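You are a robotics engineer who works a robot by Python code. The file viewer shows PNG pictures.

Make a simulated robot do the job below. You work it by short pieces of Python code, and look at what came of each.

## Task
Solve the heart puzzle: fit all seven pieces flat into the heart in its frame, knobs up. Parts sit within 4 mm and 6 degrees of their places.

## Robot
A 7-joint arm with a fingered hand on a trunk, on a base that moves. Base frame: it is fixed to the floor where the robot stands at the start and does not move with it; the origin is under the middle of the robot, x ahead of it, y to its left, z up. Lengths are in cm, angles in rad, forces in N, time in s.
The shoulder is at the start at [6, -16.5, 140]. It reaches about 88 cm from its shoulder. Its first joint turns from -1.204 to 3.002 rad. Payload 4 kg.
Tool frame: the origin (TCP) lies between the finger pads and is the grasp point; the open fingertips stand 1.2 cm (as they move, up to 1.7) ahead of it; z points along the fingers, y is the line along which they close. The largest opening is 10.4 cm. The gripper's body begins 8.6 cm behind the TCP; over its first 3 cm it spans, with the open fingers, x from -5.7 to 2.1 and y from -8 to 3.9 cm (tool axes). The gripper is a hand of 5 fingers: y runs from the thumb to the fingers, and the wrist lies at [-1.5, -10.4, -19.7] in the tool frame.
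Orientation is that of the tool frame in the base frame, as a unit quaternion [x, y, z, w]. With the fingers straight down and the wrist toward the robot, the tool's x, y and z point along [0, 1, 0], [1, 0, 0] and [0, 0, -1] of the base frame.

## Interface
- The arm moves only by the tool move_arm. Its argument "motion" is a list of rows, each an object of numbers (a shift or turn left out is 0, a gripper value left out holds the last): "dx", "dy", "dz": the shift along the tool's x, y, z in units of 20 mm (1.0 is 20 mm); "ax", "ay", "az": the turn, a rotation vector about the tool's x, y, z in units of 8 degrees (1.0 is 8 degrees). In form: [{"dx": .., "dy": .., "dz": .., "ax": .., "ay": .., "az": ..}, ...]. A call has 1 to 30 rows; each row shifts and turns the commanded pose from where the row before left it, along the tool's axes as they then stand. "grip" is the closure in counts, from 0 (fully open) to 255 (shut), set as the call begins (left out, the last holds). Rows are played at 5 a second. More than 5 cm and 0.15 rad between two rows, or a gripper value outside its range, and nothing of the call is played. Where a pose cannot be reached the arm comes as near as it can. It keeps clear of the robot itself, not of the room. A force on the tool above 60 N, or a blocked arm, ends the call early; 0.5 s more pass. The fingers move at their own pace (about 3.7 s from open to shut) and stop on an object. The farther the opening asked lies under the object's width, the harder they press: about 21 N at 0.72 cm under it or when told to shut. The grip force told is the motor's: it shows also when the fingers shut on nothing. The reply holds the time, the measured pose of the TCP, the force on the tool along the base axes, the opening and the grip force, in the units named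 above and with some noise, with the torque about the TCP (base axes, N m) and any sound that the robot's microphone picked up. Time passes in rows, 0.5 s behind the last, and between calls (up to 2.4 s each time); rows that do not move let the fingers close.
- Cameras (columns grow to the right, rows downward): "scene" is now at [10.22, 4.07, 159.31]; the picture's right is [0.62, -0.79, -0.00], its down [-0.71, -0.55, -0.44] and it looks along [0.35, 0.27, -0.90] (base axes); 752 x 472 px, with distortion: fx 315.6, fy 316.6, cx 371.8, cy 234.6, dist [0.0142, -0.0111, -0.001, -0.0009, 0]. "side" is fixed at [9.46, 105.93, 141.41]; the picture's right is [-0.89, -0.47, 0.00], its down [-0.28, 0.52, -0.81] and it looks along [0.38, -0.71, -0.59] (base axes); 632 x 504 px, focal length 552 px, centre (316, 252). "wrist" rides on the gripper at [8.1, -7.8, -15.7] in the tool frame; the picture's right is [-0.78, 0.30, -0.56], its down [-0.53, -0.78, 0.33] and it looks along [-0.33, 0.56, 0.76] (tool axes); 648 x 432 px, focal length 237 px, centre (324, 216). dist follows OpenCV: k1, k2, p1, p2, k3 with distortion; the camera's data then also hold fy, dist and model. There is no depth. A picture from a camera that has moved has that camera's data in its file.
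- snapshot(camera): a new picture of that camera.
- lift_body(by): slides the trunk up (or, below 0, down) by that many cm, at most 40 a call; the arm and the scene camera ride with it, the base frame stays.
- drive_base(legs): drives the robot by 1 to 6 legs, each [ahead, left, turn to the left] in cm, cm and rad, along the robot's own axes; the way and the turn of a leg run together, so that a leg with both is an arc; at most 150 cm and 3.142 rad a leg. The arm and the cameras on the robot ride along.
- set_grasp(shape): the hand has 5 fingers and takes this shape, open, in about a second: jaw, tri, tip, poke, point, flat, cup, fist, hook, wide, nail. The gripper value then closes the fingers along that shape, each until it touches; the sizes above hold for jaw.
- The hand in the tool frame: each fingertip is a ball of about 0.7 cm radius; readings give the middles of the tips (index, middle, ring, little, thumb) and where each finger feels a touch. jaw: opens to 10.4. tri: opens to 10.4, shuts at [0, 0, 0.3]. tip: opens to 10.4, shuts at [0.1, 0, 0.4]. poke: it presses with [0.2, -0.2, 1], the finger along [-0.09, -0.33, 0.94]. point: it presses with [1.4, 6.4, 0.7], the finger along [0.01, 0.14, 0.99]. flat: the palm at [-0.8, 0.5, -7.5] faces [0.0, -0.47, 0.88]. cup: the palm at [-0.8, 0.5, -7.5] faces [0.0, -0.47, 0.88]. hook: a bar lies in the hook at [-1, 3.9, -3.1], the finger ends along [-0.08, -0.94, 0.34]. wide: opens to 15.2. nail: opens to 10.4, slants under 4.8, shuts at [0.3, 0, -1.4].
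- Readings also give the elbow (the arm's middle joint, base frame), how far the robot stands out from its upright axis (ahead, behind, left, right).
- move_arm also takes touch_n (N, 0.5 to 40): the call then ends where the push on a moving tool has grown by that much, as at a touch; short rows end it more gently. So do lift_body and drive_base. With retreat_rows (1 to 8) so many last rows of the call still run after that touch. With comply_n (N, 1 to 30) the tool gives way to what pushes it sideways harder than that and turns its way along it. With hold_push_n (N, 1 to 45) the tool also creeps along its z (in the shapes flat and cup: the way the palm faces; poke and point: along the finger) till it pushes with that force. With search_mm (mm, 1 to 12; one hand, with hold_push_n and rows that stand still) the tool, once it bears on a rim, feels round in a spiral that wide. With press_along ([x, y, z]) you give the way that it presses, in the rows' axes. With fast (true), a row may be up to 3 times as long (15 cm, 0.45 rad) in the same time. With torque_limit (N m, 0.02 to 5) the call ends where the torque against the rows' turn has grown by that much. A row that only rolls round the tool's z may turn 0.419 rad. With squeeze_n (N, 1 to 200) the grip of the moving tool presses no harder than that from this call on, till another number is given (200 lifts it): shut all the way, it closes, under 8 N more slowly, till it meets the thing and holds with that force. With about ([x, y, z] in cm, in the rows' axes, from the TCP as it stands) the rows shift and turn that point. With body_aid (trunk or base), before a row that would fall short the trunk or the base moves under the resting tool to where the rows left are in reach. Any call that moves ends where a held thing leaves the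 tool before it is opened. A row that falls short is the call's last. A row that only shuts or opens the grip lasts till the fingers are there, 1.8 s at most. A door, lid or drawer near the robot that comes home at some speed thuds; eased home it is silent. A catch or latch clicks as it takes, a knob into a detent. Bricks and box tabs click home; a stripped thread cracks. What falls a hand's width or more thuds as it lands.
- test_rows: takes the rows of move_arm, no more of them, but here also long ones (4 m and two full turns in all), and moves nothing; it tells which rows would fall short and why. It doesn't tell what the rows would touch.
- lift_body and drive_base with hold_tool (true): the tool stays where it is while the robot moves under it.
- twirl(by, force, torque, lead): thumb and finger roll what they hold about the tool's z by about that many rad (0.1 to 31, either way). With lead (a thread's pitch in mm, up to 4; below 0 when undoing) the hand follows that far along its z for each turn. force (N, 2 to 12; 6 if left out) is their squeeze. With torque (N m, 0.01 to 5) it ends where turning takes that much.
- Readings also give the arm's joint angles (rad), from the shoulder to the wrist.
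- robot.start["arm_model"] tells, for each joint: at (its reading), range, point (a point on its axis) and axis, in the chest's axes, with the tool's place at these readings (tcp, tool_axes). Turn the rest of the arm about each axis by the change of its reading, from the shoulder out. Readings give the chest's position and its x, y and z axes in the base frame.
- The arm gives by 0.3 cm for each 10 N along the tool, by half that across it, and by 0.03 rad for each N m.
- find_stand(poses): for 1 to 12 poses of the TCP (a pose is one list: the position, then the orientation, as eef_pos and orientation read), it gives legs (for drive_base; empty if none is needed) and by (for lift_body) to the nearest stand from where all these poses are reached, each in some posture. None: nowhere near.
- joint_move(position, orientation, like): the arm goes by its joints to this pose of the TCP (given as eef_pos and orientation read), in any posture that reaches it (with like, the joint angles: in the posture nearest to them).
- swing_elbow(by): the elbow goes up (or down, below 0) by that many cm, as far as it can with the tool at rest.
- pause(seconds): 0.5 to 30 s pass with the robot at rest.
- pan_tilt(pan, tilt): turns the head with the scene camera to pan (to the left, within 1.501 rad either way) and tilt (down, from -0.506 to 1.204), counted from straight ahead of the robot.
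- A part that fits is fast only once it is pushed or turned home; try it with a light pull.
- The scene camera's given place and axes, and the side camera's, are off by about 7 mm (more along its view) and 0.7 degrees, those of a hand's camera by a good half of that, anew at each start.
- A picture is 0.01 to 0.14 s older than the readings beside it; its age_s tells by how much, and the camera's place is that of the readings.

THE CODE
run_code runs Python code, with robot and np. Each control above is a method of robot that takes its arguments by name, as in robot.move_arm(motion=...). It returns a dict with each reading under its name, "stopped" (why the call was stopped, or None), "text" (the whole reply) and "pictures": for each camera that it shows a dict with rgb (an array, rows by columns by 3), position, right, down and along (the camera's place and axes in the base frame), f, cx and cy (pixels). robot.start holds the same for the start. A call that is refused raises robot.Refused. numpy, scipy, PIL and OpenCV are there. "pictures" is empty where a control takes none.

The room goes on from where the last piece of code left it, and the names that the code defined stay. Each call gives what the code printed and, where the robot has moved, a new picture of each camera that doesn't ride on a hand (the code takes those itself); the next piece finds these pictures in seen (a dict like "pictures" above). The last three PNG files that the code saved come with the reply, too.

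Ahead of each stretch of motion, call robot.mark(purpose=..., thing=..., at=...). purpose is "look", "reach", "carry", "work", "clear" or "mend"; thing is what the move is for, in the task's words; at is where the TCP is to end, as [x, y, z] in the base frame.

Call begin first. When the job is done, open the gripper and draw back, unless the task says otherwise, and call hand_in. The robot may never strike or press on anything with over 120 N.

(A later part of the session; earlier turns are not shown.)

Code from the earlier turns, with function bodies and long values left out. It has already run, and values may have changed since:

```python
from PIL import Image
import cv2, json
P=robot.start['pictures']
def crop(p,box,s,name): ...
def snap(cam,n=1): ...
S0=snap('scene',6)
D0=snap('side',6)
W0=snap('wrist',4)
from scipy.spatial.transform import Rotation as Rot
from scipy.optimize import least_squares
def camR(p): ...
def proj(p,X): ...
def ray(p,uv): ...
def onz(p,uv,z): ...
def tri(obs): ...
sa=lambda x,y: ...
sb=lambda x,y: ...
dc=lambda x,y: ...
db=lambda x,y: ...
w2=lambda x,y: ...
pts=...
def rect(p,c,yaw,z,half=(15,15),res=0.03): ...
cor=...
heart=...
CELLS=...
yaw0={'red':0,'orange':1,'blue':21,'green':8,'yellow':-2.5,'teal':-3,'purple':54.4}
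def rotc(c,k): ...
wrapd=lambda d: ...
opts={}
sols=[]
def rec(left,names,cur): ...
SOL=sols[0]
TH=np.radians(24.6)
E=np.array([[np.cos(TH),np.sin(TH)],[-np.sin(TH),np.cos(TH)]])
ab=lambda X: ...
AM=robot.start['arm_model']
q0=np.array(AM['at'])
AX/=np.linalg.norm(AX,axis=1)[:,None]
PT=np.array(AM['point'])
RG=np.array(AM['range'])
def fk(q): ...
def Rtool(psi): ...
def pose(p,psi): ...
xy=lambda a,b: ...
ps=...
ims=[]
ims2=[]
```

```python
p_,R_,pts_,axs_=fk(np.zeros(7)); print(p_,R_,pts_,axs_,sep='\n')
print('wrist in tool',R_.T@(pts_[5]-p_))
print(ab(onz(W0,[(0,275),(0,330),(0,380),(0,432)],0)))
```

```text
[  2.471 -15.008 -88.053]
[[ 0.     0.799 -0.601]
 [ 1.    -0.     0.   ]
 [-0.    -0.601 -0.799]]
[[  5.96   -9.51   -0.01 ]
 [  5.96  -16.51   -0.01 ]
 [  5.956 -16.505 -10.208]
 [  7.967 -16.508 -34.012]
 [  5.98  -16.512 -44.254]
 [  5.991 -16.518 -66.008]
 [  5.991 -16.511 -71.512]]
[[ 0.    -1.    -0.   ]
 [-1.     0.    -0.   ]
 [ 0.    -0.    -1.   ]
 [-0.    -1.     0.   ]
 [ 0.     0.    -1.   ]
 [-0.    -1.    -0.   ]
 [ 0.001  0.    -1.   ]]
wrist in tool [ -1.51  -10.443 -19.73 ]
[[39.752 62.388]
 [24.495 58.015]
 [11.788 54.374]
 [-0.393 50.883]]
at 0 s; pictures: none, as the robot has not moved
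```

```python
RZ=R_.copy(); u,s,vt=np.linalg.svd(RZ); RZ=u@vt; WT=np.array([-1.51,-10.443,-19.73]); SH=np.array([5.96,-16.51,0])
def Rz(a): c,s=np.cos(a),np.sin(a); return np.array([[c,-s,0],[s,c,0],[0,0,1]])
def Ry(a): c,s=np.cos(a),np.sin(a); return np.array([[c,0,s],[0,1,0],[-s,0,c]])
_q4=np.linspace(0.125,2.51,400); _d=np.array([np.linalg.norm(np.array([2,0,-34])+Ry(-q)@np.array([-2,0,-32])) for q in _q4])
SW=np.radians(np.arange(0,360,4))
def ik_all(p,R):
    w=p+R@WT-SH; d=np.linalg.norm(w)
    if d>_d[0] or d<_d[-1]: return None
    q4=np.interp(d,_d[::-1],_q4[::-1]); w0=np.array([2,0,-34])+Ry(-q4)@np.array([-2,0,-32])
    a=w0/np.linalg.norm(w0); b=w/d; v=np.cross(a,b); R0=cv2.Rodrigues(v/np.linalg.norm(v)*np.arctan2(np.linalg.norm(v),a@b))[0]
    Rs=Rot.from_rotvec(SW[:,None]*b).as_matrix()@R0
    e=-Rot.from_matrix(Rs).as_euler('YXZ')
    e2=np.c_[e[:,0]+np.pi,np.pi-e[:,1],e[:,2]+np.pi]
    Rw=np.transpose(Rs@Ry(-q4),(0,2,1))@R@RZ.T
    g=-Rot.from_matrix(Rw).as_euler('ZYZ'); g2=np.c_[g[:,0]+np.pi,-g[:,1],g[:,2]+np.pi]
    Q=np.vstack([np.c_[x,np.full(len(e),q4),y] for x in(e,e2) for y in(g,g2)]); Q=(Q+np.pi)%(2*np.pi)-np.pi
    el=np.tile(Rs@np.array([2,0,-34])+SH,(4,1))
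    m=np.minimum(Q-RG[:,0],RG[:,1]-Q).min(1)
    return Q,el,m
def margin(st,pab,psi,z=81,sign=None):
    ca,cb,h,H=st; Rh=Rz(np.radians(h))
    r=ik_all(Rh.T@np.array([pab[0]-ca,pab[1]-cb,z-H]),Rh.T@Rtool(psi))
    if r is None: return -1,None,None
    Q,el,m=r; m=np.where((el[:,2]+H>93)&(np.hypot(el[:,0],el[:,1])>13),m,-1)
    if sign: m=np.where(Q[:,5]*sign>0,m,-1)
    i=m.argmax(); return m[i],Q[i],el[i]+[0,0,H]
KN={k:ab(tri([(p,uv) for p,uv in zip((S0,D0,W0),pts[k]) if uv is not None])[0])[0] for k in CELLS}
KN.update(fr=np.array([57,-4.]),ft=np.array([48,-4.]),fg=np.array([51,-10.]))
print(KN)
psis=np.arange(-180,180,10)
for st in [(10,33,25,120),(10,30,40,125),(10,33,40,120),(11,45,0,120),(10,33,30,115)]:
    print(st,'   '+''.join('|' if p%90==0 else ' ' for p in psis))
    for k,v in KN.items():
        print('%-20s'%k,*[''.join((lambda m:'.' if m<0 else str(min(9,int(m*10))))(margin(st,v,p,sign=sg)[0]) for p in psis) for sg in(1,-1)])
```

```text
{'red': array([74.786, 51.76 ]), 'orange': array([69.71 , 42.644]), 'blue': array([74.786, 32.205]), 'green': array([73.739, 21.104]), 'yellow': array([59.055, 49.949]), 'teal': array([61.655, 25.776]), 'purple': array([60.059, 40.836]), 'fr': array([57., -4.]), 'ft': array([48., -4.]), 'fg': array([ 51., -10.])}
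(10, 33, 25, 120)    |        |        |        |        
red                  ...........34556655555742468751..... ...........34556678999999998751.....
orange               322222333334445554433355246799876543 321111011223445566777788999999876543
blue                 ....223334445555444445425689987653.. ....222223445566788888999999876543..
green                223433334445555433345534689997654433 123432223345556777778899999876654432
yellow               544433333333444445433223452467998776 54443210.001233445566566677889998766
teal                 544434333333344321112343356788987665 5443210..012344433333445566788877665
purple               554444333333434443321123533578998766 55443210..01223445444445566788988766
fr                   555544456554321123566667778888755445 555544443454444445566665555444454445
ft                   777665443322100133345555666677777777 554444333322222233345554444444555455
fg                   666777665543111345555666677778777666 566555544544444455555554443334444445
(10, 30, 40, 125)    |        |        |        |        
red                  ...........45566554444562469864..... ...........45566778999999999864.....
orange               433333334444445543322234446899987665 432132211123445567777788999999887654
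blue                 222334344445555443222453579999876543 101234332334556778888899999998765443
green                444454444555654322124545899999866544 234454433344567777778899999987665443
yellow               655444444444444444322101344567999887 65543210.000123445566666677889999876
teal                 655544444444443210..0234567788998876 654322111112234443334445567788987776
purple               655544444444444442210002345678999877 655433100001123455544455566778998877
fr                   777788776653100023567777778888888777 556665554444544555556655544433333344
ft                   777665544321...124455677777777777777 555554444333333333334444443322233444
fg                   888777765531001246677788888888888888 456666555545444544455554433322223344
(10, 33, 40, 120)    |        |        |        |        
red                  ........3334455555544555246899753... ........2334455567889999999998753...
orange               443333333334444544332345335799987655 443222111122344556666667789999876655
blue                 333343333444455443333544569999876543 222343322234456677777788999987665443
green                334454434444554332334667999998765443 234454433344556666667788888876655443
yellow               655444433333334444332112452367899876 655443210..0123344544444556678898776
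teal                 544434333333333210002334556678898765 544322111112333322223334556667777665
purple               655444433333333443210123434567889876 655443210..0123443333333445667888776
fr                   777777766554211235566666666777777777 556666655554444454555554433333343444
ft                   666655443321001234455666666666666666 556655443322222333344443332333444445
fg                   766676655532112456677777777777777777 556676665544444555455443333333333444
(11, 45, 0, 120)    |        |        |        |        
red                  ...........123344555664246553....... ...........123345566677766553.......
orange               .....1223344455544444542568887654... .....1223344455667888999999887654...
blue                 ......134445565544556335798752...... ......134445566789999999998752......
green                .....334455565544456345799763....... .....334455566789999999999763.......
yellow               433322222333344444332235424688876654 433221..0012334455666666778998876654
teal                 443333333444443322234524689998765544 3210..001234455555555667889987765544
purple               443333333334444443222344246799877655 443210..0112344455555556678999877655
fr                   454444455554333455557999987544322233 454333455667777788999998766543321233
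ft                   443344445433222335678899998765444455 443333345555555566777777776655444455
fg                   555444556544333567899899876543322334 555444556777777888888887765433212334
(10, 33, 30, 115)    |        |        |        |        
red                  .........23344556655567403579864.... .........23344556678999999999864....
orange               332222233333444555444455224689876554 332111001123444556666667789999776544
blue                 222232233334445554445642358998765432 212232212334445667777788999987654432
green                233433333344455444456444589987654433 233433222344455666666788999876554433
yellow               544433333333334444443334542246998766 54443221..00123444544444556678988766
teal                 443333332233333222222334455677877655 44332100.012333222222334455677876655
purple               544433333333333443332233422467888765 54443221...0123443333333445667887765
fr                   666666665443332344455555556677766666 566555544443333344454444445555554445
ft                   666554332211111122334556666555566666 665554332211111122332333333444555555
fg                   667666554433323344566666666666666666 667666554433333344544444334455544555
at 0 s; pictures: none, as the robot has not moved
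```

```python
from scipy.ndimage import map_coordinates, gaussian_filter1d
def outline(cells):
    cs=set(cells); ed={}
    for a,b in cs:
        if (a,b-1) not in cs: ed[(a-.5,b-.5)]=(a+.5,b-.5)
        if (a+1,b) not in cs: ed[(a+.5,b-.5)]=(a+.5,b+.5)
        if (a,b+1) not in cs: ed[(a+.5,b+.5)]=(a-.5,b+.5)
        if (a-1,b) not in cs: ed[(a-.5,b+.5)]=(a-.5,b-.5)
    v=[min(ed)]
    while ed[v[-1]]!=v[0]: v.append(ed[v[-1]])
    v=np.array(v); d1=v-np.roll(v,1,0); d2=np.roll(v,-1,0)-v; k=np.abs(d1-d2).sum(1)>0
    n=lambda d:np.c_[d[:,1],-d[:,0]]
    return v[k],(n(d1)+n(d2))[k]     # CCW corners, outward offset direction
OUT={n:outline(c) for n,c in CELLS.items()}; OUT['frame']=outline(heart)
G={'c':np.array([2.83]),'g':np.array([0.1]),'gf':np.array([0.0]),'h':np.array([1.0]),'d':np.array([0.7]),'w':np.array([2.7,2.7]),'kn':np.array([0.75,0.9,2.1,0.3])}
K0={'red':(0,-.2),'orange':(.2,-.2),'blue':(-.6,.2),'green':(0,0),'yellow':(.5,.5),'teal':(.2,0),'purple':(0,-.5)}
for n in CELLS: G['k_'+n]=np.array(K0[n],float)
def poly(n,G):
    v,o=OUT[n]
    if n=='frame': return (v-[2.5,0])*G['c']+o*G['gf']
    return (v-G['k_'+n])*G['c']-o*G['g']
def outer(G):
    a,b=3*G['c'][0]+G['w'][0],3.5*G['c'][0]+G['w'][1]; return np.array([[-a,-b],[a,-b],[a,b],[-a,b]])
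rv=lambda r:cv2.Rodrigues(np.array(r,float))[0]
def inpoly(P,Q):
    x,y=Q[:,0,None],Q[:,1,None]; a=P[None];b=np.roll(P,-1,0)[None]
    return (((a[...,1]>y)!=(b[...,1]>y))&(x<(b[...,0]-a[...,0])*(y-a[...,1])/(b[...,1]-a[...,1]+1e-12)+a[...,0])).sum(1)%2==1
# sample spec rows: kind(0 top,1 bottom,2 outer,3 knob head,4 knob foot), edge index, t
def locpts(n,G,spec,camloc):
    P=poly(n,G); k=spec[:,0].astype(int); i=spec[:,1].astype(int); t=spec[:,2:3]
    X=np.zeros((len(spec),3)); m=k<=1
    X[m,:2]=P[i[m]]*(1-t[m])+P[(i[m]+1)%len(P)]*t[m]; X[k==1,2]=-(G['d'][0] if n=='frame' else G['h'][0])
    m=k==2
    if m.any(): O=outer(G); X[m,:2]=O[i[m]]*(1-t[m])+O[(i[m]+1)%4]*t[m]
    r0,r1,hk,rr=G['kn']; m=k==3
    if m.any():
        v=camloc-[0,0,hk-rr]; v/=np.linalg.norm(v); e1=np.cross([0,0,1],v); e1/=np.linalg.norm(e1); e2=np.cross(v,e1)
        N=np.cos(t[m])*e1+np.sin(t[m])*e2; H=N*[1,1,0]; H/=np.linalg.norm(H,axis=1)[:,None]
        X[m]=H*(r1-rr)+N*rr+[0,0,hk-rr]
    m=k==4
    if m.any(): an=np.arctan2(camloc[1],camloc[0])+t[m,0]; X[m,0]=r0*np.cos(an); X[m,1]=r0*np.sin(an)
    return X
def occluded(X,C,objs,G,own,isknob):
    occ=np.zeros(len(X),bool)
    for n,(R,t) in objs.items():
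        x=(X-t)@R; c=(C-t)@R; d=c-x
        at=lambda z:(x+d*((z-x[:,2])/d[:,2])[:,None])[:,:2]
        P=poly(n,G)
        for z in ((0,-.3) if n=='frame' else (0,-.3,-.6)):
            ins=inpoly(P,at(z))
            if n=='frame': ins=~ins&inpoly(outer(G),at(z))
            occ|=ins&(z>x[:,2]+0.1)
        if n!='frame':
            for z in np.linspace(0,G['kn'][2],6):
                occ|=(np.linalg.norm(at(z),axis=1)<G['kn'][1]+0.2)&(z>x[:,2]-0.1)&~(isknob&(n==own))
    return occ
def measure(p,objs,G,names,rad=2.0,mask=None,knob=True,bottom=True,minside=2.2):
    img=p['rgb'].astype(float); out={}
    for n in names:
        R,t=objs[n]; cl=(p['position']-t)@R; W=lambda X:X@R.T+t; spec=[]
        for kind,P in [(0,poly(n,G))]+([(2,outer(G))] if n=='frame' else []):
            for i in range(len(P)):
                a,b=np.r_[P[i],0],np.r_[P[(i+1)%len(P)],0]; hh=1.2 if kind==2 else G['d'][0] if n=='frame' else G['h'][0]
                if ((W(np.array([a,b]))-p['position'])@p['along']).min()<3: continue
                u=proj(p,W(np.array([a,b,(a+b)/2,(a+b)/2-[0,0,hh]]))); L=np.linalg.norm(u[1]-u[0])
                if L<5 or L>900: continue
                tt=(u[1]-u[0])/L; side=abs(tt[0]*(u[3]-u[2])[1]-tt[1]*(u[3]-u[2])[0])
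                no=np.array([(b-a)[1],-(b-a)[0],0])*(-1 if(n=='frame' and kind==0) else 1); vis=no@(cl-a)>0
                if vis and 0.3<side<minside: continue
                ts=np.linspace(2/L,1-2/L,int(np.clip((L-4)/2,2,30)))
                spec+=[(kind,i,x) for x in ts]
                if vis and side>=minside and kind==0 and bottom: spec+=[(1,i,x) for x in ts]
        if n!='frame' and knob: spec+=[(3,0,x) for x in np.linspace(0,np.pi,14)]+[(4,0,x) for x in np.linspace(-1.4,1.4,8)]
        if not spec: continue
        spec=np.array(spec); X=W(locpts(n,G,spec,cl)); u=proj(p,X); T=proj(p,W(locpts(n,G,spec+[0,0,1e-3],cl)))-u
        T/=np.linalg.norm(T,axis=1)[:,None]; N=np.c_[T[:,1],-T[:,0]]
        ok=~occluded(X,p['position'],objs,G,n,spec[:,0]>=3)&(u[:,0]>4)&(u[:,1]>4)&(u[:,0]<img.shape[1]-4)&(u[:,1]<img.shape[0]-4)&((X-p['position'])@p['along']>3)
        if mask is not None: ok[ok]=~mask[u[ok,1].astype(int),u[ok,0].astype(int)]
        spec,u,T,N=spec[ok],u[ok],T[ok],N[ok]
        if not len(u): continue
        s=np.arange(-rad-1,rad+1.01,0.2)
        Q=u[:,None,None]+N[:,None,None]*s[None,:,None,None]+T[:,None,None]*np.array([-.7,0,.7])[None,None,:,None]-0.5
        pr=np.stack([map_coordinates(img[...,c],[Q[...,1],Q[...,0]],order=1,mode='nearest').mean(2) for c in range(3)],-1)
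        gr=np.linalg.norm(gaussian_filter1d(pr,2.5,axis=1,order=1,mode='nearest'),axis=2)*5
        pk=(gr>=np.roll(gr,1,1))&(gr>np.roll(gr,-1,1))&(abs(s)<=rad)
        sc=pk*np.sqrt(gr)*np.exp(-s**2/(2*(rad*.8)**2)); j=sc.argmax(1).clip(1,len(s)-2); I=np.arange(len(j))
        a,b,c=gr[I,j-1],gr[I,j],gr[I,j+1]; off=s[j]+0.2*0.5*(a-c)/(a-2*b+c-1e-9)
        ok=(sc.max(1)>0)&(b>12)
        if ok.any(): out[n]=(spec[ok],(u+N*off[:,None])[ok],N[ok])
    return out
def corr(p,e):
    q=dict(p); R=camR(p); q['position']=p['position']+R@e[:3]; R=R@rv(np.radians(e[3:6])); q['right'],q['down'],q['along']=R.T
    return q
def resid(p,objs,G,M):
    r=[np.zeros(0)]
    for n,(spec,u,N) in M.items():
        R,t=objs[n]; r.append(((proj(p,locpts(n,G,spec,(p['position']-t)@R)@R.T+t)-u)*N).sum(1))
    return np.concatenate(r)
def fit(G,views,free,rads=(3,2,1.5),extra=None,verbose=True):
    # views: dict(cam=f(G),objs=f(G),names,kw); free: key->(mean or None,sigma)
    G={k:np.array(v,float) for k,v in G.items()}; keys=list(free); sz=np.cumsum([0]+[len(G[k]) for k in keys])
    mu=np.concatenate([G[k] if free[k][0] is None else np.broadcast_to(free[k][0],G[k].shape) for k in keys]); sg=np.concatenate([np.broadcast_to(free[k][1],G[k].shape) for k in keys]).astype(float)
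    def un(x): H=dict(G); H.update({k:x[sz[i]:sz[i+1]] for i,k in enumerate(keys)}); return H
    for rad in rads:
        for v in views: v['M']=measure(v['cam'](G),v['objs'](G),G,v['names'],rad,**v.get('kw',{}))
        def f(x):
            H=un(x); o=[]
            for v in views:
                r=resid(v['cam'](H),v['objs'](H),H,v['M']); s=0.25*rad
                o.append(np.sign(r)*s*np.sqrt(np.log1p((r/s)**2))/0.6*v.get('w',1))
            return np.concatenate(o+[(x-mu)/sg]+([extra(H)] if extra else []))
        so=least_squares(f,np.concatenate([G[k] for k in keys]),x_scale=np.minimum(sg,1),max_nfev=12,diff_step=None); G=un(so.x)
    sd=np.sqrt(np.diag(np.linalg.inv(so.jac.T@so.jac)))
    if verbose:
        print('views',[(lambda r:(len(r),round(float(np.median(abs(r))),2) if len(r) else 0))(resid(v['cam'](G),v['objs'](G),G,v['M'])) for v in views])
        for i,k in enumerate(keys):
            if verbose is True or k in verbose: print(' ',k,G[k],'+-',sd[sz[i]:sz[i+1]])
    return G
def overlay(v,G,box=None,s=5,name=None,names=None,dots=True):
    p=v['cam'](G); objs=v['objs'](G); names=names or v['names']
    U={n:proj(p,np.c_[poly(n,G),np.zeros(len(poly(n,G)))]@objs[n][0].T+objs[n][1]) for n in names}
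    if box is None:
        A=np.vstack(list(U.values())); box=(max(0,int(A[:,0].min())-15),max(0,int(A[:,1].min())-20),min(p['rgb'].shape[1],int(A[:,0].max())+15),min(p['rgb'].shape[0],int(A[:,1].max())+15))
    s=min(s,1200/(box[2]-box[0]),1000/(box[3]-box[1]))
    im=cv2.resize(p['rgb'][box[1]:box[3],box[0]:box[2]],None,fx=s,fy=s,interpolation=cv2.INTER_CUBIC)
    T=lambda u:(((u-box[:2])*s-.5)*16).round().astype(np.int32)
    for n in names:
        cv2.polylines(im,[T(U[n])],True,(0,255,255) if n=='frame' else (255,255,0),1,cv2.LINE_AA,4)
        if dots and n in v.get('M',{}):
            for q in T(v['M'][n][1]): cv2.circle(im,tuple(map(int,q)),24,(255,0,255),-1,cv2.LINE_AA,4)
    if name: Image.fromarray(im).save(name)
    return im
flat=lambda x,z:(Rz(np.radians(x[2])),np.array([x[0],x[1],z]))
for k in('cs','cd','cw'): G[k]=np.zeros(6)
G['zt']=np.array([79.3]);G['zf']=np.array([79.3]);G['frame']=np.array([49.4,18,24.6])
# point bundle for a start
kk=list(pts); X0=np.array([tri([(p,uv) for p,uv in zip((S0,D0,W0),pts[k]) if uv is not None])[0] for k in kk])
SGC=np.array([.5,.5,.8,.5,.5,.5])
def f(x):
    cams=[corr(p,x[6*i:6*i+6]) for i,p in enumerate((S0,D0,W0))]; X=x[18:].reshape(-1,3)
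    return np.concatenate([(proj(c,X[j])[0]-uv)/.5 for j,k in enumerate(kk) for c,uv in zip(cams,pts[k]) if uv is not None]+[x[:18]/np.r_[SGC,SGC,SGC*.6]])
x=least_squares(f,np.r_[np.zeros(18),X0.ravel()]).x; G['cs'],G['cd'],G['cw']=x[:6],x[6:12],x[12:18]; X=dict(zip(kk,x[18:].reshape(-1,3))); print(x[:18],X)
G['frame'][:2]=np.mean([X['f%d'%i][:2] for i in(1,2,3,4)],0); G['zf'][0]=np.mean([X['f%d'%i][2] for i in(1,2,3,4)]); G['zt'][0]=(X['tealc'][2]+X['tealc2'][2])/2
for n in CELLS:
    y=yaw0[n]+24.6; c=onz(corr(D0,G['cd']),[db(*q) for q in cor[n]],G['zt'][0])[:,:2].mean(0)
    G['t_'+n]=np.r_[c-Rz(np.radians(y))[:2,:2]@poly(n,G).mean(0),y]
objs0=lambda G:{**{n:flat(G['t_'+n],G['zt'][0]) for n in CELLS},'frame':flat(G['frame'],G['zf'][0])}
ALL=list(CELLS)+['frame']
mw=np.zeros((432,648),bool); mw[160:,322:]=True
V0=[dict(cam=lambda G:corr(S0,G['cs']),objs=objs0,names=ALL),dict(cam=lambda G:corr(D0,G['cd']),objs=objs0,names=ALL),dict(cam=lambda G:corr(W0,G['cw']),objs=objs0,names=ALL,kw=dict(mask=mw))]
FREE={'cs':(0,SGC),'cd':(0,SGC),'cw':(0,SGC*.6),'c':(None,.1),'g':(None,.1),'gf':(None,.1),'h':(None,.3),'d':(None,.3),'w':(None,.3),'kn':(None,[.2,.2,.4,.05]),'zt':(None,2),'zf':(None,2),'frame':(None,3)}
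for n in CELLS: FREE['t_'+n]=(None,3); FREE['k_'+n]=(None,.1)
import time; t0=time.time()
G=fit(G,V0,FREE,rads=(2.5,2,1.5,1.2)); print(time.time()-t0)
overlay(V0[1],G,name='a.png',names=list(CELLS)); overlay(V0[0],G,name='b.png');
```

```text
[ 0.047 -0.338  0.273  0.282 -0.207  0.171 -0.001 -0.027 -0.131 -0.075  0.163  0.059  0.004  0.134 -0.014  0.056  0.128 -0.054] {'f1': array([53.916, 34.369, 79.694]), 'f2': array([64.461, 11.629, 79.663]), 'f3': array([44.319,  2.47 , 79.811]), 'f4': array([33.855, 25.168, 79.799]), 'tip1': array([56.194, 23.237, 79.871]), 'tip2': array([57.486, 20.741, 79.745]), 'green': array([58.197, 50.011, 81.751]), 'teal': array([45.251, 49.295, 81.709]), 'blue': array([54.438, 60.704, 81.733]), 'purple': array([37.56 , 62.49 , 81.792]), 'orange': array([45.587, 68.091, 81.778]), 'yellow': array([32.941, 70.352, 81.707]), 'red': array([46.427, 78.441, 81.859]), 'tealc': array([45.53 , 44.967, 79.697]), 'tealc2': array([42.614, 52.578, 79.468])}
views [(354, 0.15), (871, 0.13), (466, 0.09)]
  cs [ 0.067 -0.551  0.371  0.136 -0.256  0.093] +- [0.356 0.331 0.478 0.184 0.169 0.189]
  cd [-0.169  0.159 -0.032  0.071  0.344 -0.077] +- [0.356 0.326 0.574 0.095 0.174 0.147]
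  cw [ 0.067  0.235 -0.125  0.069  0.064 -0.056] +- [0.239 0.244 0.341 0.154 0.124 0.162]
  c [2.81] +- [0.021]
  g [0.087] +- [0.008]
  gf [0.048] +- [0.025]
  h [1.084] +- [0.015]
  d [0.662] +- [0.034]
  w [2.577 2.702] +- [0.034 0.041]
  kn [0.595 0.792 2.235 0.3  ] +- [0.016 0.019 0.047 0.049]
  zt [79.698] +- [0.414]
  zf [79.917] +- [0.415]
  frame [48.98  18.447 24.859] +- [0.374 0.325 0.216]
  t_red [46.322 78.404 23.694] +- [0.358 0.403 0.335]
  k_red [-0.005 -0.109] +- [0.012 0.014]
  t_orange [45.427 68.113 24.886] +- [0.345 0.354 0.619]
  k_orange [ 0.099 -0.104] +- [0.016 0.016]
  t_blue [54.282 60.684 45.475] +- [0.385 0.338 0.411]
  k_blue [-0.701  0.004] +- [0.014 0.016]
  t_green [58.082 49.935 32.872] +- [0.404 0.315 0.533]
  k_green [ 0.008 -0.012] +- [0.015 0.018]
  t_yellow [32.807 70.372 21.915] +- [0.3   0.352 0.569]
  k_yellow [0.487 0.504] +- [0.013 0.015]
  t_teal [45.144 49.226 21.24 ] +- [0.337 0.293 0.367]
  k_teal [ 0.001 -0.   ] +- [0.012 0.012]
  t_purple [37.459 62.462 79.04 ] +- [0.31  0.322 0.304]
  k_purple [ 0.003 -0.503] +- [0.01 0.01]
6.57757568359375
at 0 s; pictures: a.png, b.png
```

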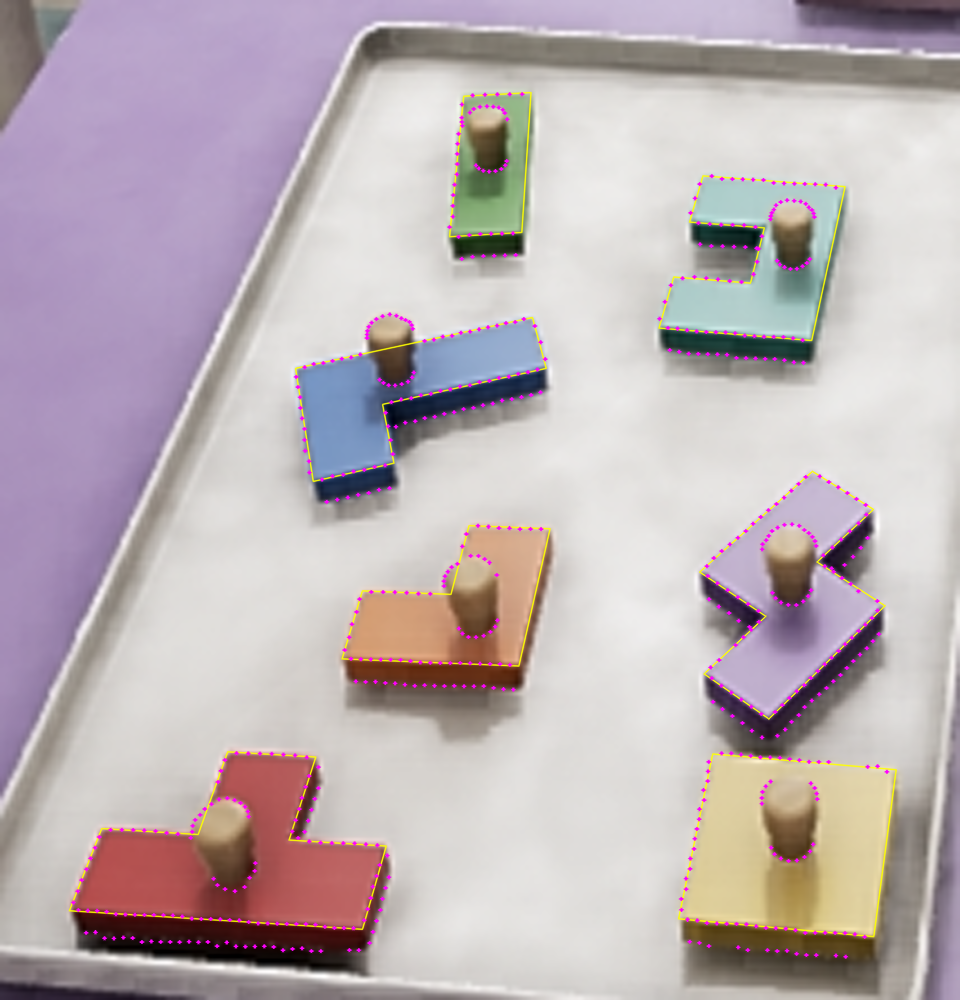

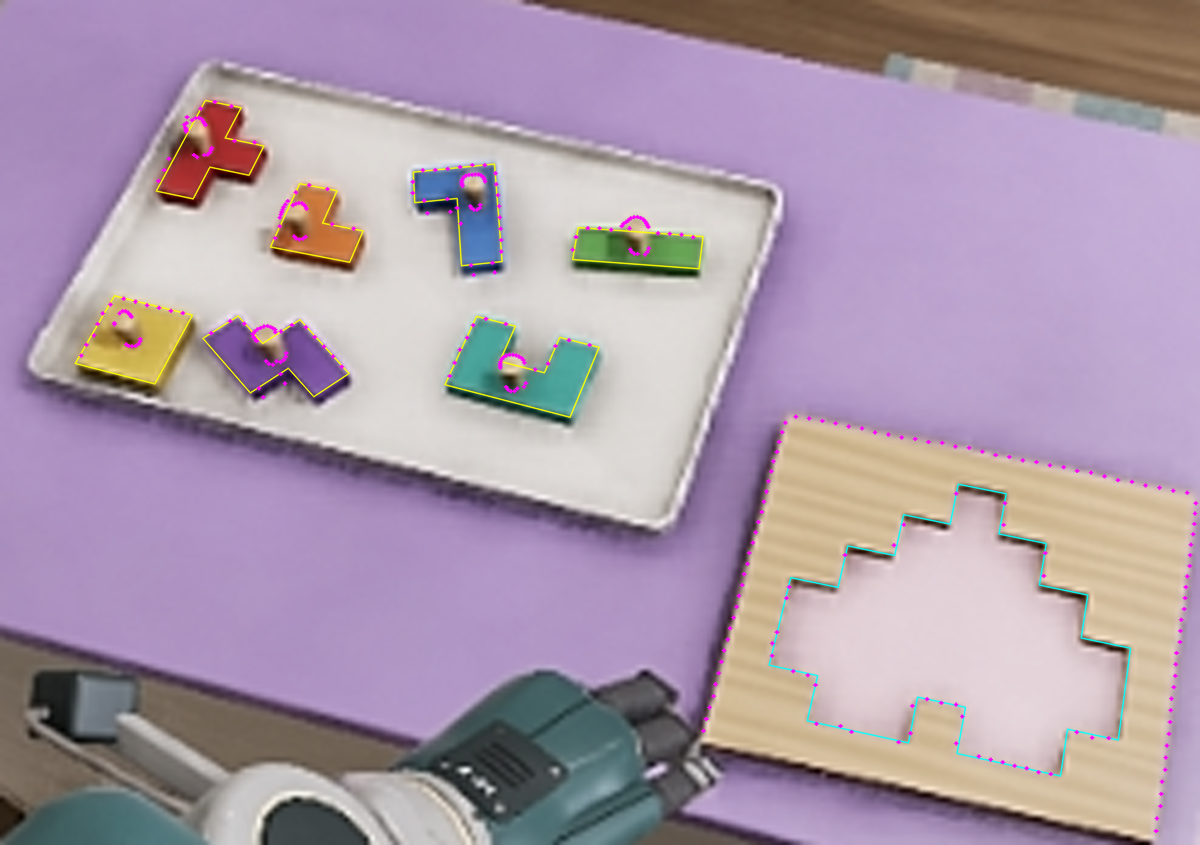

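```python
st=(10,37,22,127)
def target(n,G):
    k,h=SOL[n][1]; loc=(np.array(h)+np.array(rotc(tuple(G['k_'+n]),k))-[2.5,0])*G['c']; return np.r_[loc,wrapd(90*k)]
PSI={'purple':5,'teal':50,'yellow':-15,'green':-20,'orange':10,'blue':-35,'red':-20}
for n in PSI:
    t=target(n,G); pl=ab(G['frame'])[0]+t[:2]; rot=wrapd(t[2]+G['frame'][2]-G['t_'+n][2])
    print(n,t,round(rot),'\n  ',*margin(st,ab(G['t_'+n])[0],PSI[n],sign=-1),'\n  ',*margin(st,pl,PSI[n]+rot,sign=-1))
th=np.radians(24.6+st[2]); goal=xy(st[0],st[1]); leg=Rz(-th/2)[:2,:2]@goal/(2*np.sin(th/2)/th); print(goal,leg,th)
at=Rz(th)@np.array(robot.start['eef_pos'])+np.r_[goal,0]
robot.mark(purpose='reach',thing='puzzle pieces on the tray',at=at.tolist())
r=robot.drive_base(legs=[[float(leg[0]),float(leg[1]),float(th)]]); print(r['text'])
```

```text
purple [-4.205  7.015  0.   ] -54 
   0.5956492151005963 [ 1.16   0.805 -1.929  1.918  0.327 -1.21   1.895] [ 28.53  -39.716 116.414] 
   0.35767165463794326 [-0.593  0.157  0.603  2.156 -0.05  -1.276  0.89 ] [-11.33  -22.934  98.368]
teal [  -4.216    0.001 -180.   ] -176 
   0.6949133142346606 [ 0.923  1.328 -1.671  1.818  0.877 -0.291  0.406] [ 13.894 -49.036 120.748] 
   0.41334342644848615 [ 1.265  0.012  2.147  1.778 -1.707 -0.643  0.999] [ 38.036 -18.592 115.739]
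yellow [-0.038  4.226  0.   ] 3 
   0.5486551920529932 [ 1.271  0.406 -2.017  1.696  0.631 -1.454  2.274] [ 36.232 -28.277 116.745] 
   0.5481510261555207 [-0.591  0.284  0.781  1.965  0.559 -1.019  0.058] [-10.824 -27.389  99.433]
green [-1.382 -5.654  0.   ] -8 
   0.9265094027535299 [ 0.97   1.097 -1.57   1.587  0.502 -1.006  1.712] [ 20.209 -45.86  117.226] 
   0.6522202541019513 [-0.465  0.251  1.013  1.808  0.511 -1.082  0.028] [ -7.675 -26.592  97.463]
orange [ -4.506  -5.897 -90.   ] -90 
   0.9083801913600316 [ 1.035  0.763 -1.618  1.605  0.44  -1.008  1.481] [ 28.216 -38.574 113.665] 
   0.5651418724766175 [-0.354  0.192  0.896  1.892 -0.143 -1.442  1.002] [ -4.322 -24.539  95.539]
blue [ 1.392 -1.97  90.   ] 69 
   0.7383480991487885 [ 1.208  0.747 -1.827  1.427  0.683 -1.267  2.049] [ 30.34  -38.181 117.202] 
   0.6724053124901705 [-0.48   0.53   0.944  1.495  1.262 -1.292 -1.115] [ -6.154 -35.101 101.162]
red [ 4.522 -0.015 90.   ] 91 
   0.7202308829855206 [ 1.118  0.319 -1.616  1.088  0.584 -1.286  1.79 ] [ 35.515 -25.269 112.516] 
   0.6628128070259176 [-0.478  0.928  0.537  1.198  1.713 -1.344 -1.645] [ -1.51  -44.335 108.836]
[-6.31  37.805] [ 9.415 38.263] 0.8133234314293576
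time_s: 2.8
eef_pos: [-8.86, 68.77, 98.04]
orientation: [0.368, 0.93, -0.001, 0.0]
ft_force: [0.5, -0.1, 0.0]
wrist_torque: [0.0, -0.01, 0.01]
gripper_width: 10.37
grasp_force: 0.0
shape: jaw
fingertips: [[0.68, 5.81, 0.32], [-1.13, 5.91, 0.36], [-2.84, 5.82, 0.0], [-4.32, 5.71, -1.9], [0.09, -5.83, 0.23]]
joint angles: [-0.04, -0.192, -1.41, 1.789, 2.416, 1.782, -1.962]
elbow: [2.97, 35.96, 107.12]
trunk travel left (down, up): [-89.5, 1.5]
robot x, y, heading: [-6.87, 37.61, 0.813]
stands out: [28.6, 24.0, 26.4, 24.0]
chest position: [-6.31, 37.57, 140.04]
chest axes: [[0.6854, 0.7282, 0.0], [-0.7282, 0.6854, 0.0009], [0.0007, -0.0006, 1.0]]
head pan, tilt: [0.667, 1.114]
at 3 s; pictures: scene, side
```

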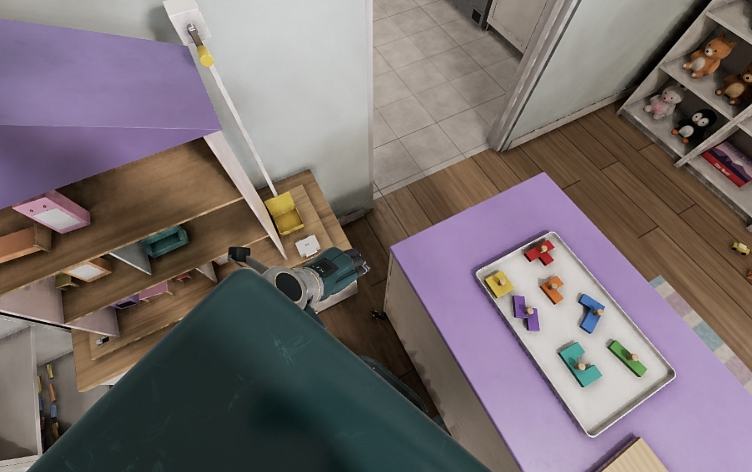

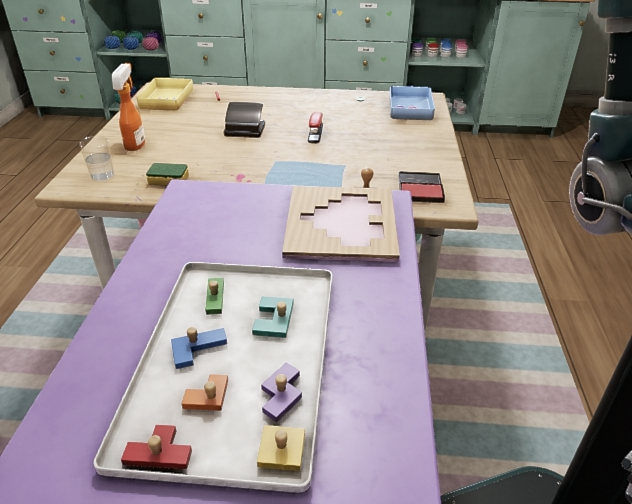

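```python
S1=snap('scene',4); W1=snap('wrist',4); last=r
robot.mark(purpose='look',thing='tray and heart frame',at=r['eef_pos'])
last=robot.pan_tilt(pan=-0.8,tilt=0.97); print(last['text'])
S2=snap('scene',4)
CH=np.array(last['chest position']); CR=np.array(last['chest axes']).T
TH=np.radians(24.8)
RT=lambda psi:Rtool(psi+24.8)
pg=np.r_[G['t_purple'][:2],102]
Q,el,m=ik_all(CR.T@(pg-CH),CR.T@RT(5))
qc=np.array(last['joint angles'])
for q,e,mm in list(zip(Q,el,m)):
    if mm>0.1 and q[5]<0 and e[2]<-8:
        tr=np.array([CR@fk(qc+(q-qc)*t)[0]+CH for t in np.linspace(0,1,11)])
        d=tr-tr[0]; u=d[-1]/np.linalg.norm(d[-1]); dev=np.linalg.norm(d-np.outer(d@u,u),axis=1).max()
        print(q,e,round(mm,2),round(dev,1),tr[:,2].min().round(1),ab(tr)[:,1].max().round(1))
```

```text
time_s: 4.8
eef_pos: [-8.8, 68.93, 97.89]
orientation: [0.368, 0.93, -0.001, 0.0]
ft_force: [0.4, 0.2, 0.4]
wrist_torque: [0.01, -0.02, 0.01]
gripper_width: 10.37
grasp_force: 0.1
shape: jaw
fingertips: [[0.68, 5.81, 0.32], [-1.13, 5.91, 0.36], [-2.84, 5.82, 0.0], [-4.32, 5.71, -1.9], [0.09, -5.83, 0.23]]
joint angles: [-0.04, -0.192, -1.41, 1.789, 2.416, 1.782, -1.962]
elbow: [2.89, 35.93, 107.24]
trunk travel left (down, up): [-89.5, 1.5]
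robot x, y, heading: [-6.9, 37.66, 0.815]
stands out: [28.6, 24.0, 26.5, 24.0]
chest position: [-6.31, 37.93, 140.17]
chest axes: [[0.6851, 0.7285, -0.0003], [-0.7285, 0.6851, 0.0], [0.0002, 0.0002, 1.0]]
head pan, tilt: [-0.799, 0.972]
[ 0.041 -0.046 -0.069  2.091 -0.253 -1.518  0.285] [  9.352 -14.795 -33.846] 0.36 33.6 98.1 74.4
[ 0.038 -0.105 -0.031  2.091 -0.282 -1.502  0.226] [  9.25  -12.884 -33.705] 0.3 34.5 98.1 74.2
[ 0.038 -0.164  0.007  2.091 -0.309 -1.484  0.166] [  9.217 -10.983 -33.449] 0.24 35.4 98.1 74.1
[ 0.039 -0.222  0.045  2.091 -0.336 -1.464  0.107] [  9.252  -9.1   -33.079] 0.18 36.2 98.1 74.1
[ 0.043 -0.281  0.083  2.091 -0.361 -1.443  0.048] [  9.355  -7.245 -32.598] 0.12 37.0 98.1 74.1
[ 1.182  0.908 -1.738  2.091  0.448 -1.347  1.735] [ 26.631 -42.098  -8.83 ] 0.42 20.8 97.6 76.6
[ 1.087  0.914 -1.625  2.091  0.428 -1.373  1.678] [ 25.673 -42.228 -10.488] 0.42 20.8 97.7 76.4
[ 0.991  0.914 -1.511  2.091  0.406 -1.398  1.62 ] [ 24.703 -42.224 -12.143] 0.42 20.9 97.9 76.2
[ 0.895  0.907 -1.398  2.091  0.383 -1.422  1.562] [ 23.726 -42.088 -13.789] 0.42 21.2 98.0 75.9
[ 0.803  0.894 -1.288  2.091  0.359 -1.445  1.504] [ 22.747 -41.818 -15.418] 0.42 21.5 98.1 75.7
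[ 0.716  0.875 -1.182  2.091  0.334 -1.466  1.445] [ 21.77  -41.417 -17.02 ] 0.42 21.8 98.1 75.5
[ 0.634  0.85  -1.082  2.091  0.307 -1.485  1.386] [ 20.8   -40.887 -18.589] 0.42 22.1 98.1 75.3
[ 0.559  0.82  -0.989  2.091  0.28  -1.503  1.327] [ 19.842 -40.23  -20.116] 0.42 22.5 98.1 75.1
[ 0.491  0.786 -0.902  2.091  0.251 -1.519  1.267] [ 18.901 -39.449 -21.595] 0.42 22.8 98.1 75.0
[ 0.429  0.747 -0.821  2.091  0.222 -1.534  1.206] [ 17.981 -38.548 -23.018] 0.42 23.3 98.1 74.9
[ 0.373  0.706 -0.746  2.091  0.191 -1.547  1.146] [ 17.087 -37.531 -24.378] 0.42 23.7 98.1 74.8
[ 0.324  0.661 -0.677  2.091  0.16  -1.557  1.085] [ 16.223 -36.405 -25.669] 0.42 24.2 98.1 74.8
[ 0.28   0.615 -0.613  2.091  0.129 -1.566  1.023] [ 15.392 -35.173 -26.884] 0.42 24.7 98.1 74.8
[ 0.241  0.566 -0.554  2.091  0.097 -1.573  0.962] [ 14.601 -33.842 -28.017] 0.42 25.3 98.1 74.8
[ 0.207  0.515 -0.498  2.091  0.064 -1.578  0.9  ] [ 13.851 -32.418 -29.063] 0.42 25.9 98.1 74.8
[ 0.177  0.463 -0.446  2.091  0.032 -1.581  0.838] [ 13.147 -30.909 -30.017] 0.42 26.5 98.1 74.8
[ 0.15   0.409 -0.397  2.091 -0.001 -1.582  0.776] [ 12.492 -29.322 -30.874] 0.42 27.1 98.1 74.8
[ 0.127  0.354 -0.351  2.091 -0.034 -1.581  0.714] [ 11.89  -27.664 -31.629] 0.42 27.8 98.1 74.8
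[ 0.107  0.299 -0.307  2.091 -0.067 -1.578  0.652] [ 11.343 -25.944 -32.28 ] 0.42 28.5 98.1 74.8
[ 0.09   0.243 -0.264  2.091 -0.099 -1.573  0.59 ] [ 10.854 -24.169 -32.824] 0.42 29.2 98.1 74.8
[ 0.075  0.186 -0.223  2.091 -0.131 -1.566  0.529] [ 10.425 -22.349 -33.256] 0.42 29.9 98.1 74.8
[ 0.063  0.128 -0.183  2.091 -0.163 -1.557  0.467] [ 10.059 -20.493 -33.576] 0.42 30.9 98.1 74.8
[ 0.054  0.07  -0.145  2.091 -0.193 -1.546  0.406] [  9.757 -18.609 -33.781] 0.42 31.8 98.1 74.7
[ 0.046  0.012 -0.107  2.091 -0.224 -1.533  0.346] [  9.521 -16.707 -33.871] 0.41 32.7 98.1 74.6
at 5 s; pictures: scene, side
```

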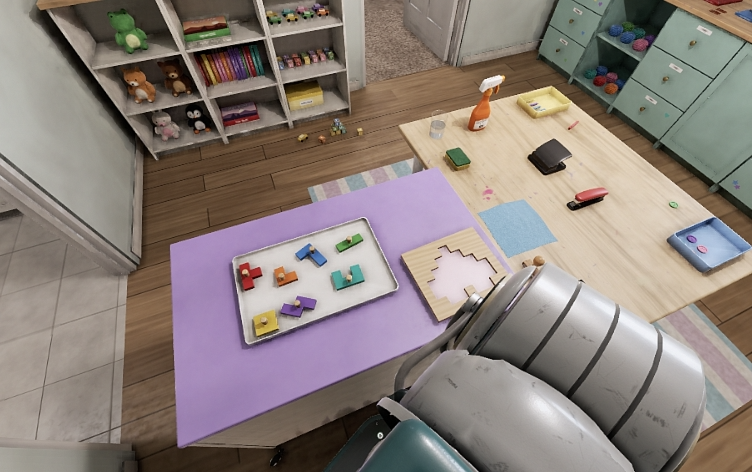

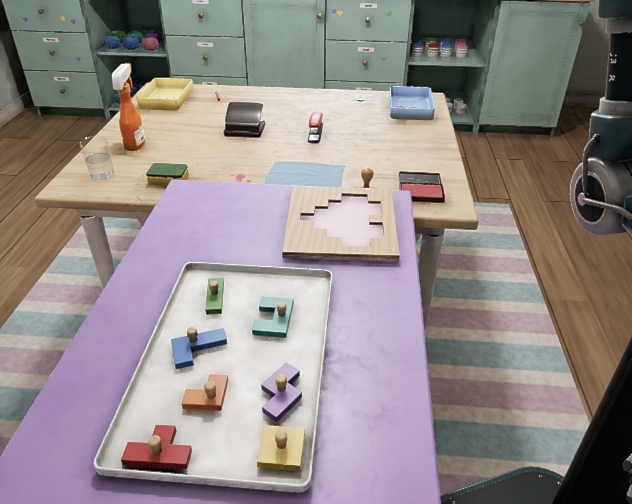

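```python
for i in range(3):
    p=robot.snapshot(camera='wrist')['pictures']['wrist']; print(p['position'],p['right'],p['along'])
print('dollhouse',ab(onz(S1,[(287,258)],60)),ab(onz(S1,[(357,292)],0)))
robot.mark(purpose='reach',thing='purple piece',at=[37.5,62.5,81.2])
last=robot.set_grasp(shape='tri'); print(last['fingertips'])
try:
    last=robot.joint_move(position=pg.tolist(),orientation=Rot.from_matrix(RT(5)).as_quat().tolist(),like=[0.9,0.9,-1.4,2.09,0.38,-1.42,1.56]); print(last['text'])
except robot.Refused as e: print('refused',e)
```

```text
[-20.07  68.79 113.85] [ 0.768 -0.314  0.558] [ 0.625  0.176 -0.761]
[-20.07  68.79 113.85] [ 0.768 -0.314  0.558] [ 0.625  0.176 -0.761]
[-20.07  68.79 113.85] [ 0.768 -0.314  0.558] [ 0.625  0.176 -0.761]
dollhouse [[12.79  93.511]] [[33.692 87.807]]
[[0.88, 5.81, 0.31], [-0.95, 5.9, 0.43], [-2.52, -0.71, -5.2], [-3.65, -0.86, -5.64], [0.09, -5.83, 0.23]]
time_s: 11.0
eef_pos: [37.5, 62.48, 101.93]
orientation: [0.501, 0.866, 0.0, 0.0]
ft_force: [-0.2, -0.5, -0.4]
wrist_torque: [-0.01, 0.03, 0.02]
gripper_width: 10.23
grasp_force: 0.1
shape: tri
fingertips: [[0.88, 5.81, 0.31], [-0.95, 5.9, 0.43], [-2.52, -0.69, -5.5], [-3.59, -0.88, -6.12], [0.01, -6.02, 0.21]]
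joint angles: [0.935, 0.904, -1.44, 2.1, 0.393, -1.428, 1.585]
elbow: [41.15, 26.48, 126.68]
trunk travel left (down, up): [-89.5, 1.5]
robot x, y, heading: [-6.9, 37.65, 0.815]
stands out: [55.3, 24.0, 24.0, 49.0]
chest position: [-5.98, 37.68, 139.98]
chest axes: [[0.6851, 0.7285, -0.0021], [-0.7285, 0.6851, 0.0028], [0.0034, -0.0004, 1.0]]
head pan, tilt: [-0.799, 0.972]
at 11 s; pictures: scene, side
```

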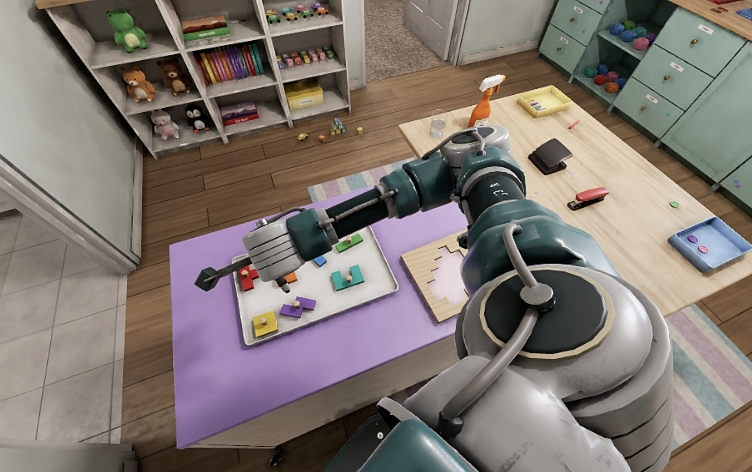

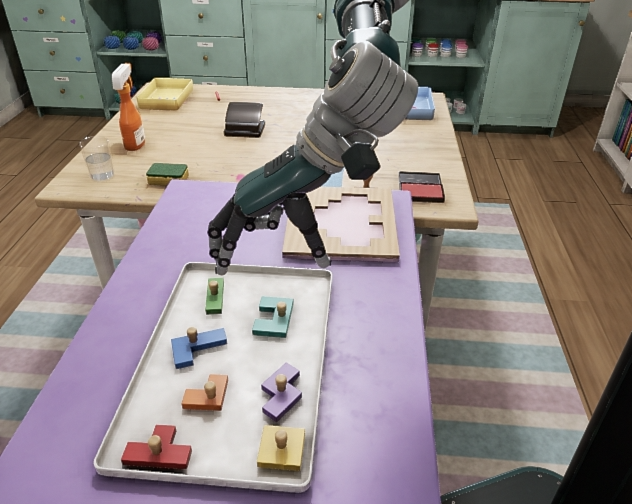

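```python
LOG=[]
def shot(tag,n=3):
    s=dict(tag=tag,W=snap('wrist',n),D=snap('side',n),S=snap('scene',n),r={k:v for k,v in last.items() if k!='pictures'}); LOG.append(s); return s
def brief(r=None):
    r=r or last; print({k:r[k] for k in r if k not in('pictures','text','chest axes','chest position','stands out','robot x, y, heading','head pan, tilt','shape','trunk travel left (down, up)')})
s2=shot('high')
last=robot.lift_body(by=-13); brief()
s3=shot('hover')
for s in [dict(W=P['wrist'],r=robot.start),dict(W=W0,r=robot.start),dict(W=W1,r=r),s2,s3]:
    Rt=Rot.from_quat(s['r']['orientation']).as_matrix()
    print(s['W']['position'],Rt.T@(s['W']['position']-s['r']['eef_pos']),(Rt.T@camR(s['W'])).T.ravel())
print(S2['position'],s2['S']['position'],s3['S']['position'])
Image.fromarray(s2['W']['rgb']).resize((1296,864),Image.BICUBIC).save('a.png')
Image.fromarray(s3['W']['rgb']).resize((1296,864),Image.BICUBIC).save('b.png')
```

```text
{'stopped': None, 'time_s': 13.1, 'eef_pos': [37.48, 62.42, 89.09], 'orientation': [0.501, 0.866, 0.0, 0.0], 'ft_force': [-0.7, 0.5, -0.2], 'wrist_torque': [-0.01, 0.0, -0.02], 'gripper_width': 10.23, 'grasp_force': 0.0, 'fingertips': [[0.88, 5.81, 0.31], [-0.95, 5.9, 0.43], [-2.52, -0.69, -5.5], [-3.59, -0.88, -6.12], [0.01, -6.02, 0.21]], 'joint angles': [0.941, 0.904, -1.447, 2.098, 0.393, -1.426, 1.587], 'elbow': [40.77, 26.84, 113.85]}
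[ 13.26  31.31 113.76] [  8.189  -7.731 -15.721] [-0.776  0.294 -0.557 -0.534 -0.777  0.333 -0.335  0.556  0.76 ]
[ 13.26  31.31 113.76] [  8.189  -7.731 -15.721] [-0.776  0.294 -0.557 -0.534 -0.777  0.333 -0.335  0.556  0.76 ]
[-20.03  68.65 113.65] [  8.052  -7.76  -15.602] [-0.777  0.295 -0.556 -0.533 -0.777  0.334 -0.334  0.556  0.761]
[ 26.66  65.44 117.81] [  7.97   -7.922 -15.88 ] [-0.777  0.297 -0.555 -0.534 -0.778  0.331 -0.333  0.554  0.763]
[ 26.49  65.68 104.76] [  8.304  -7.902 -15.67 ] [-0.775  0.299 -0.556 -0.537 -0.776  0.331 -0.333  0.555  0.762]
[  4.67  41.56 160.32] [  5.19  41.47 160.29] [  5.13  41.47 147.36]
at 13 s; pictures: scene, side, a.png, b.png
```

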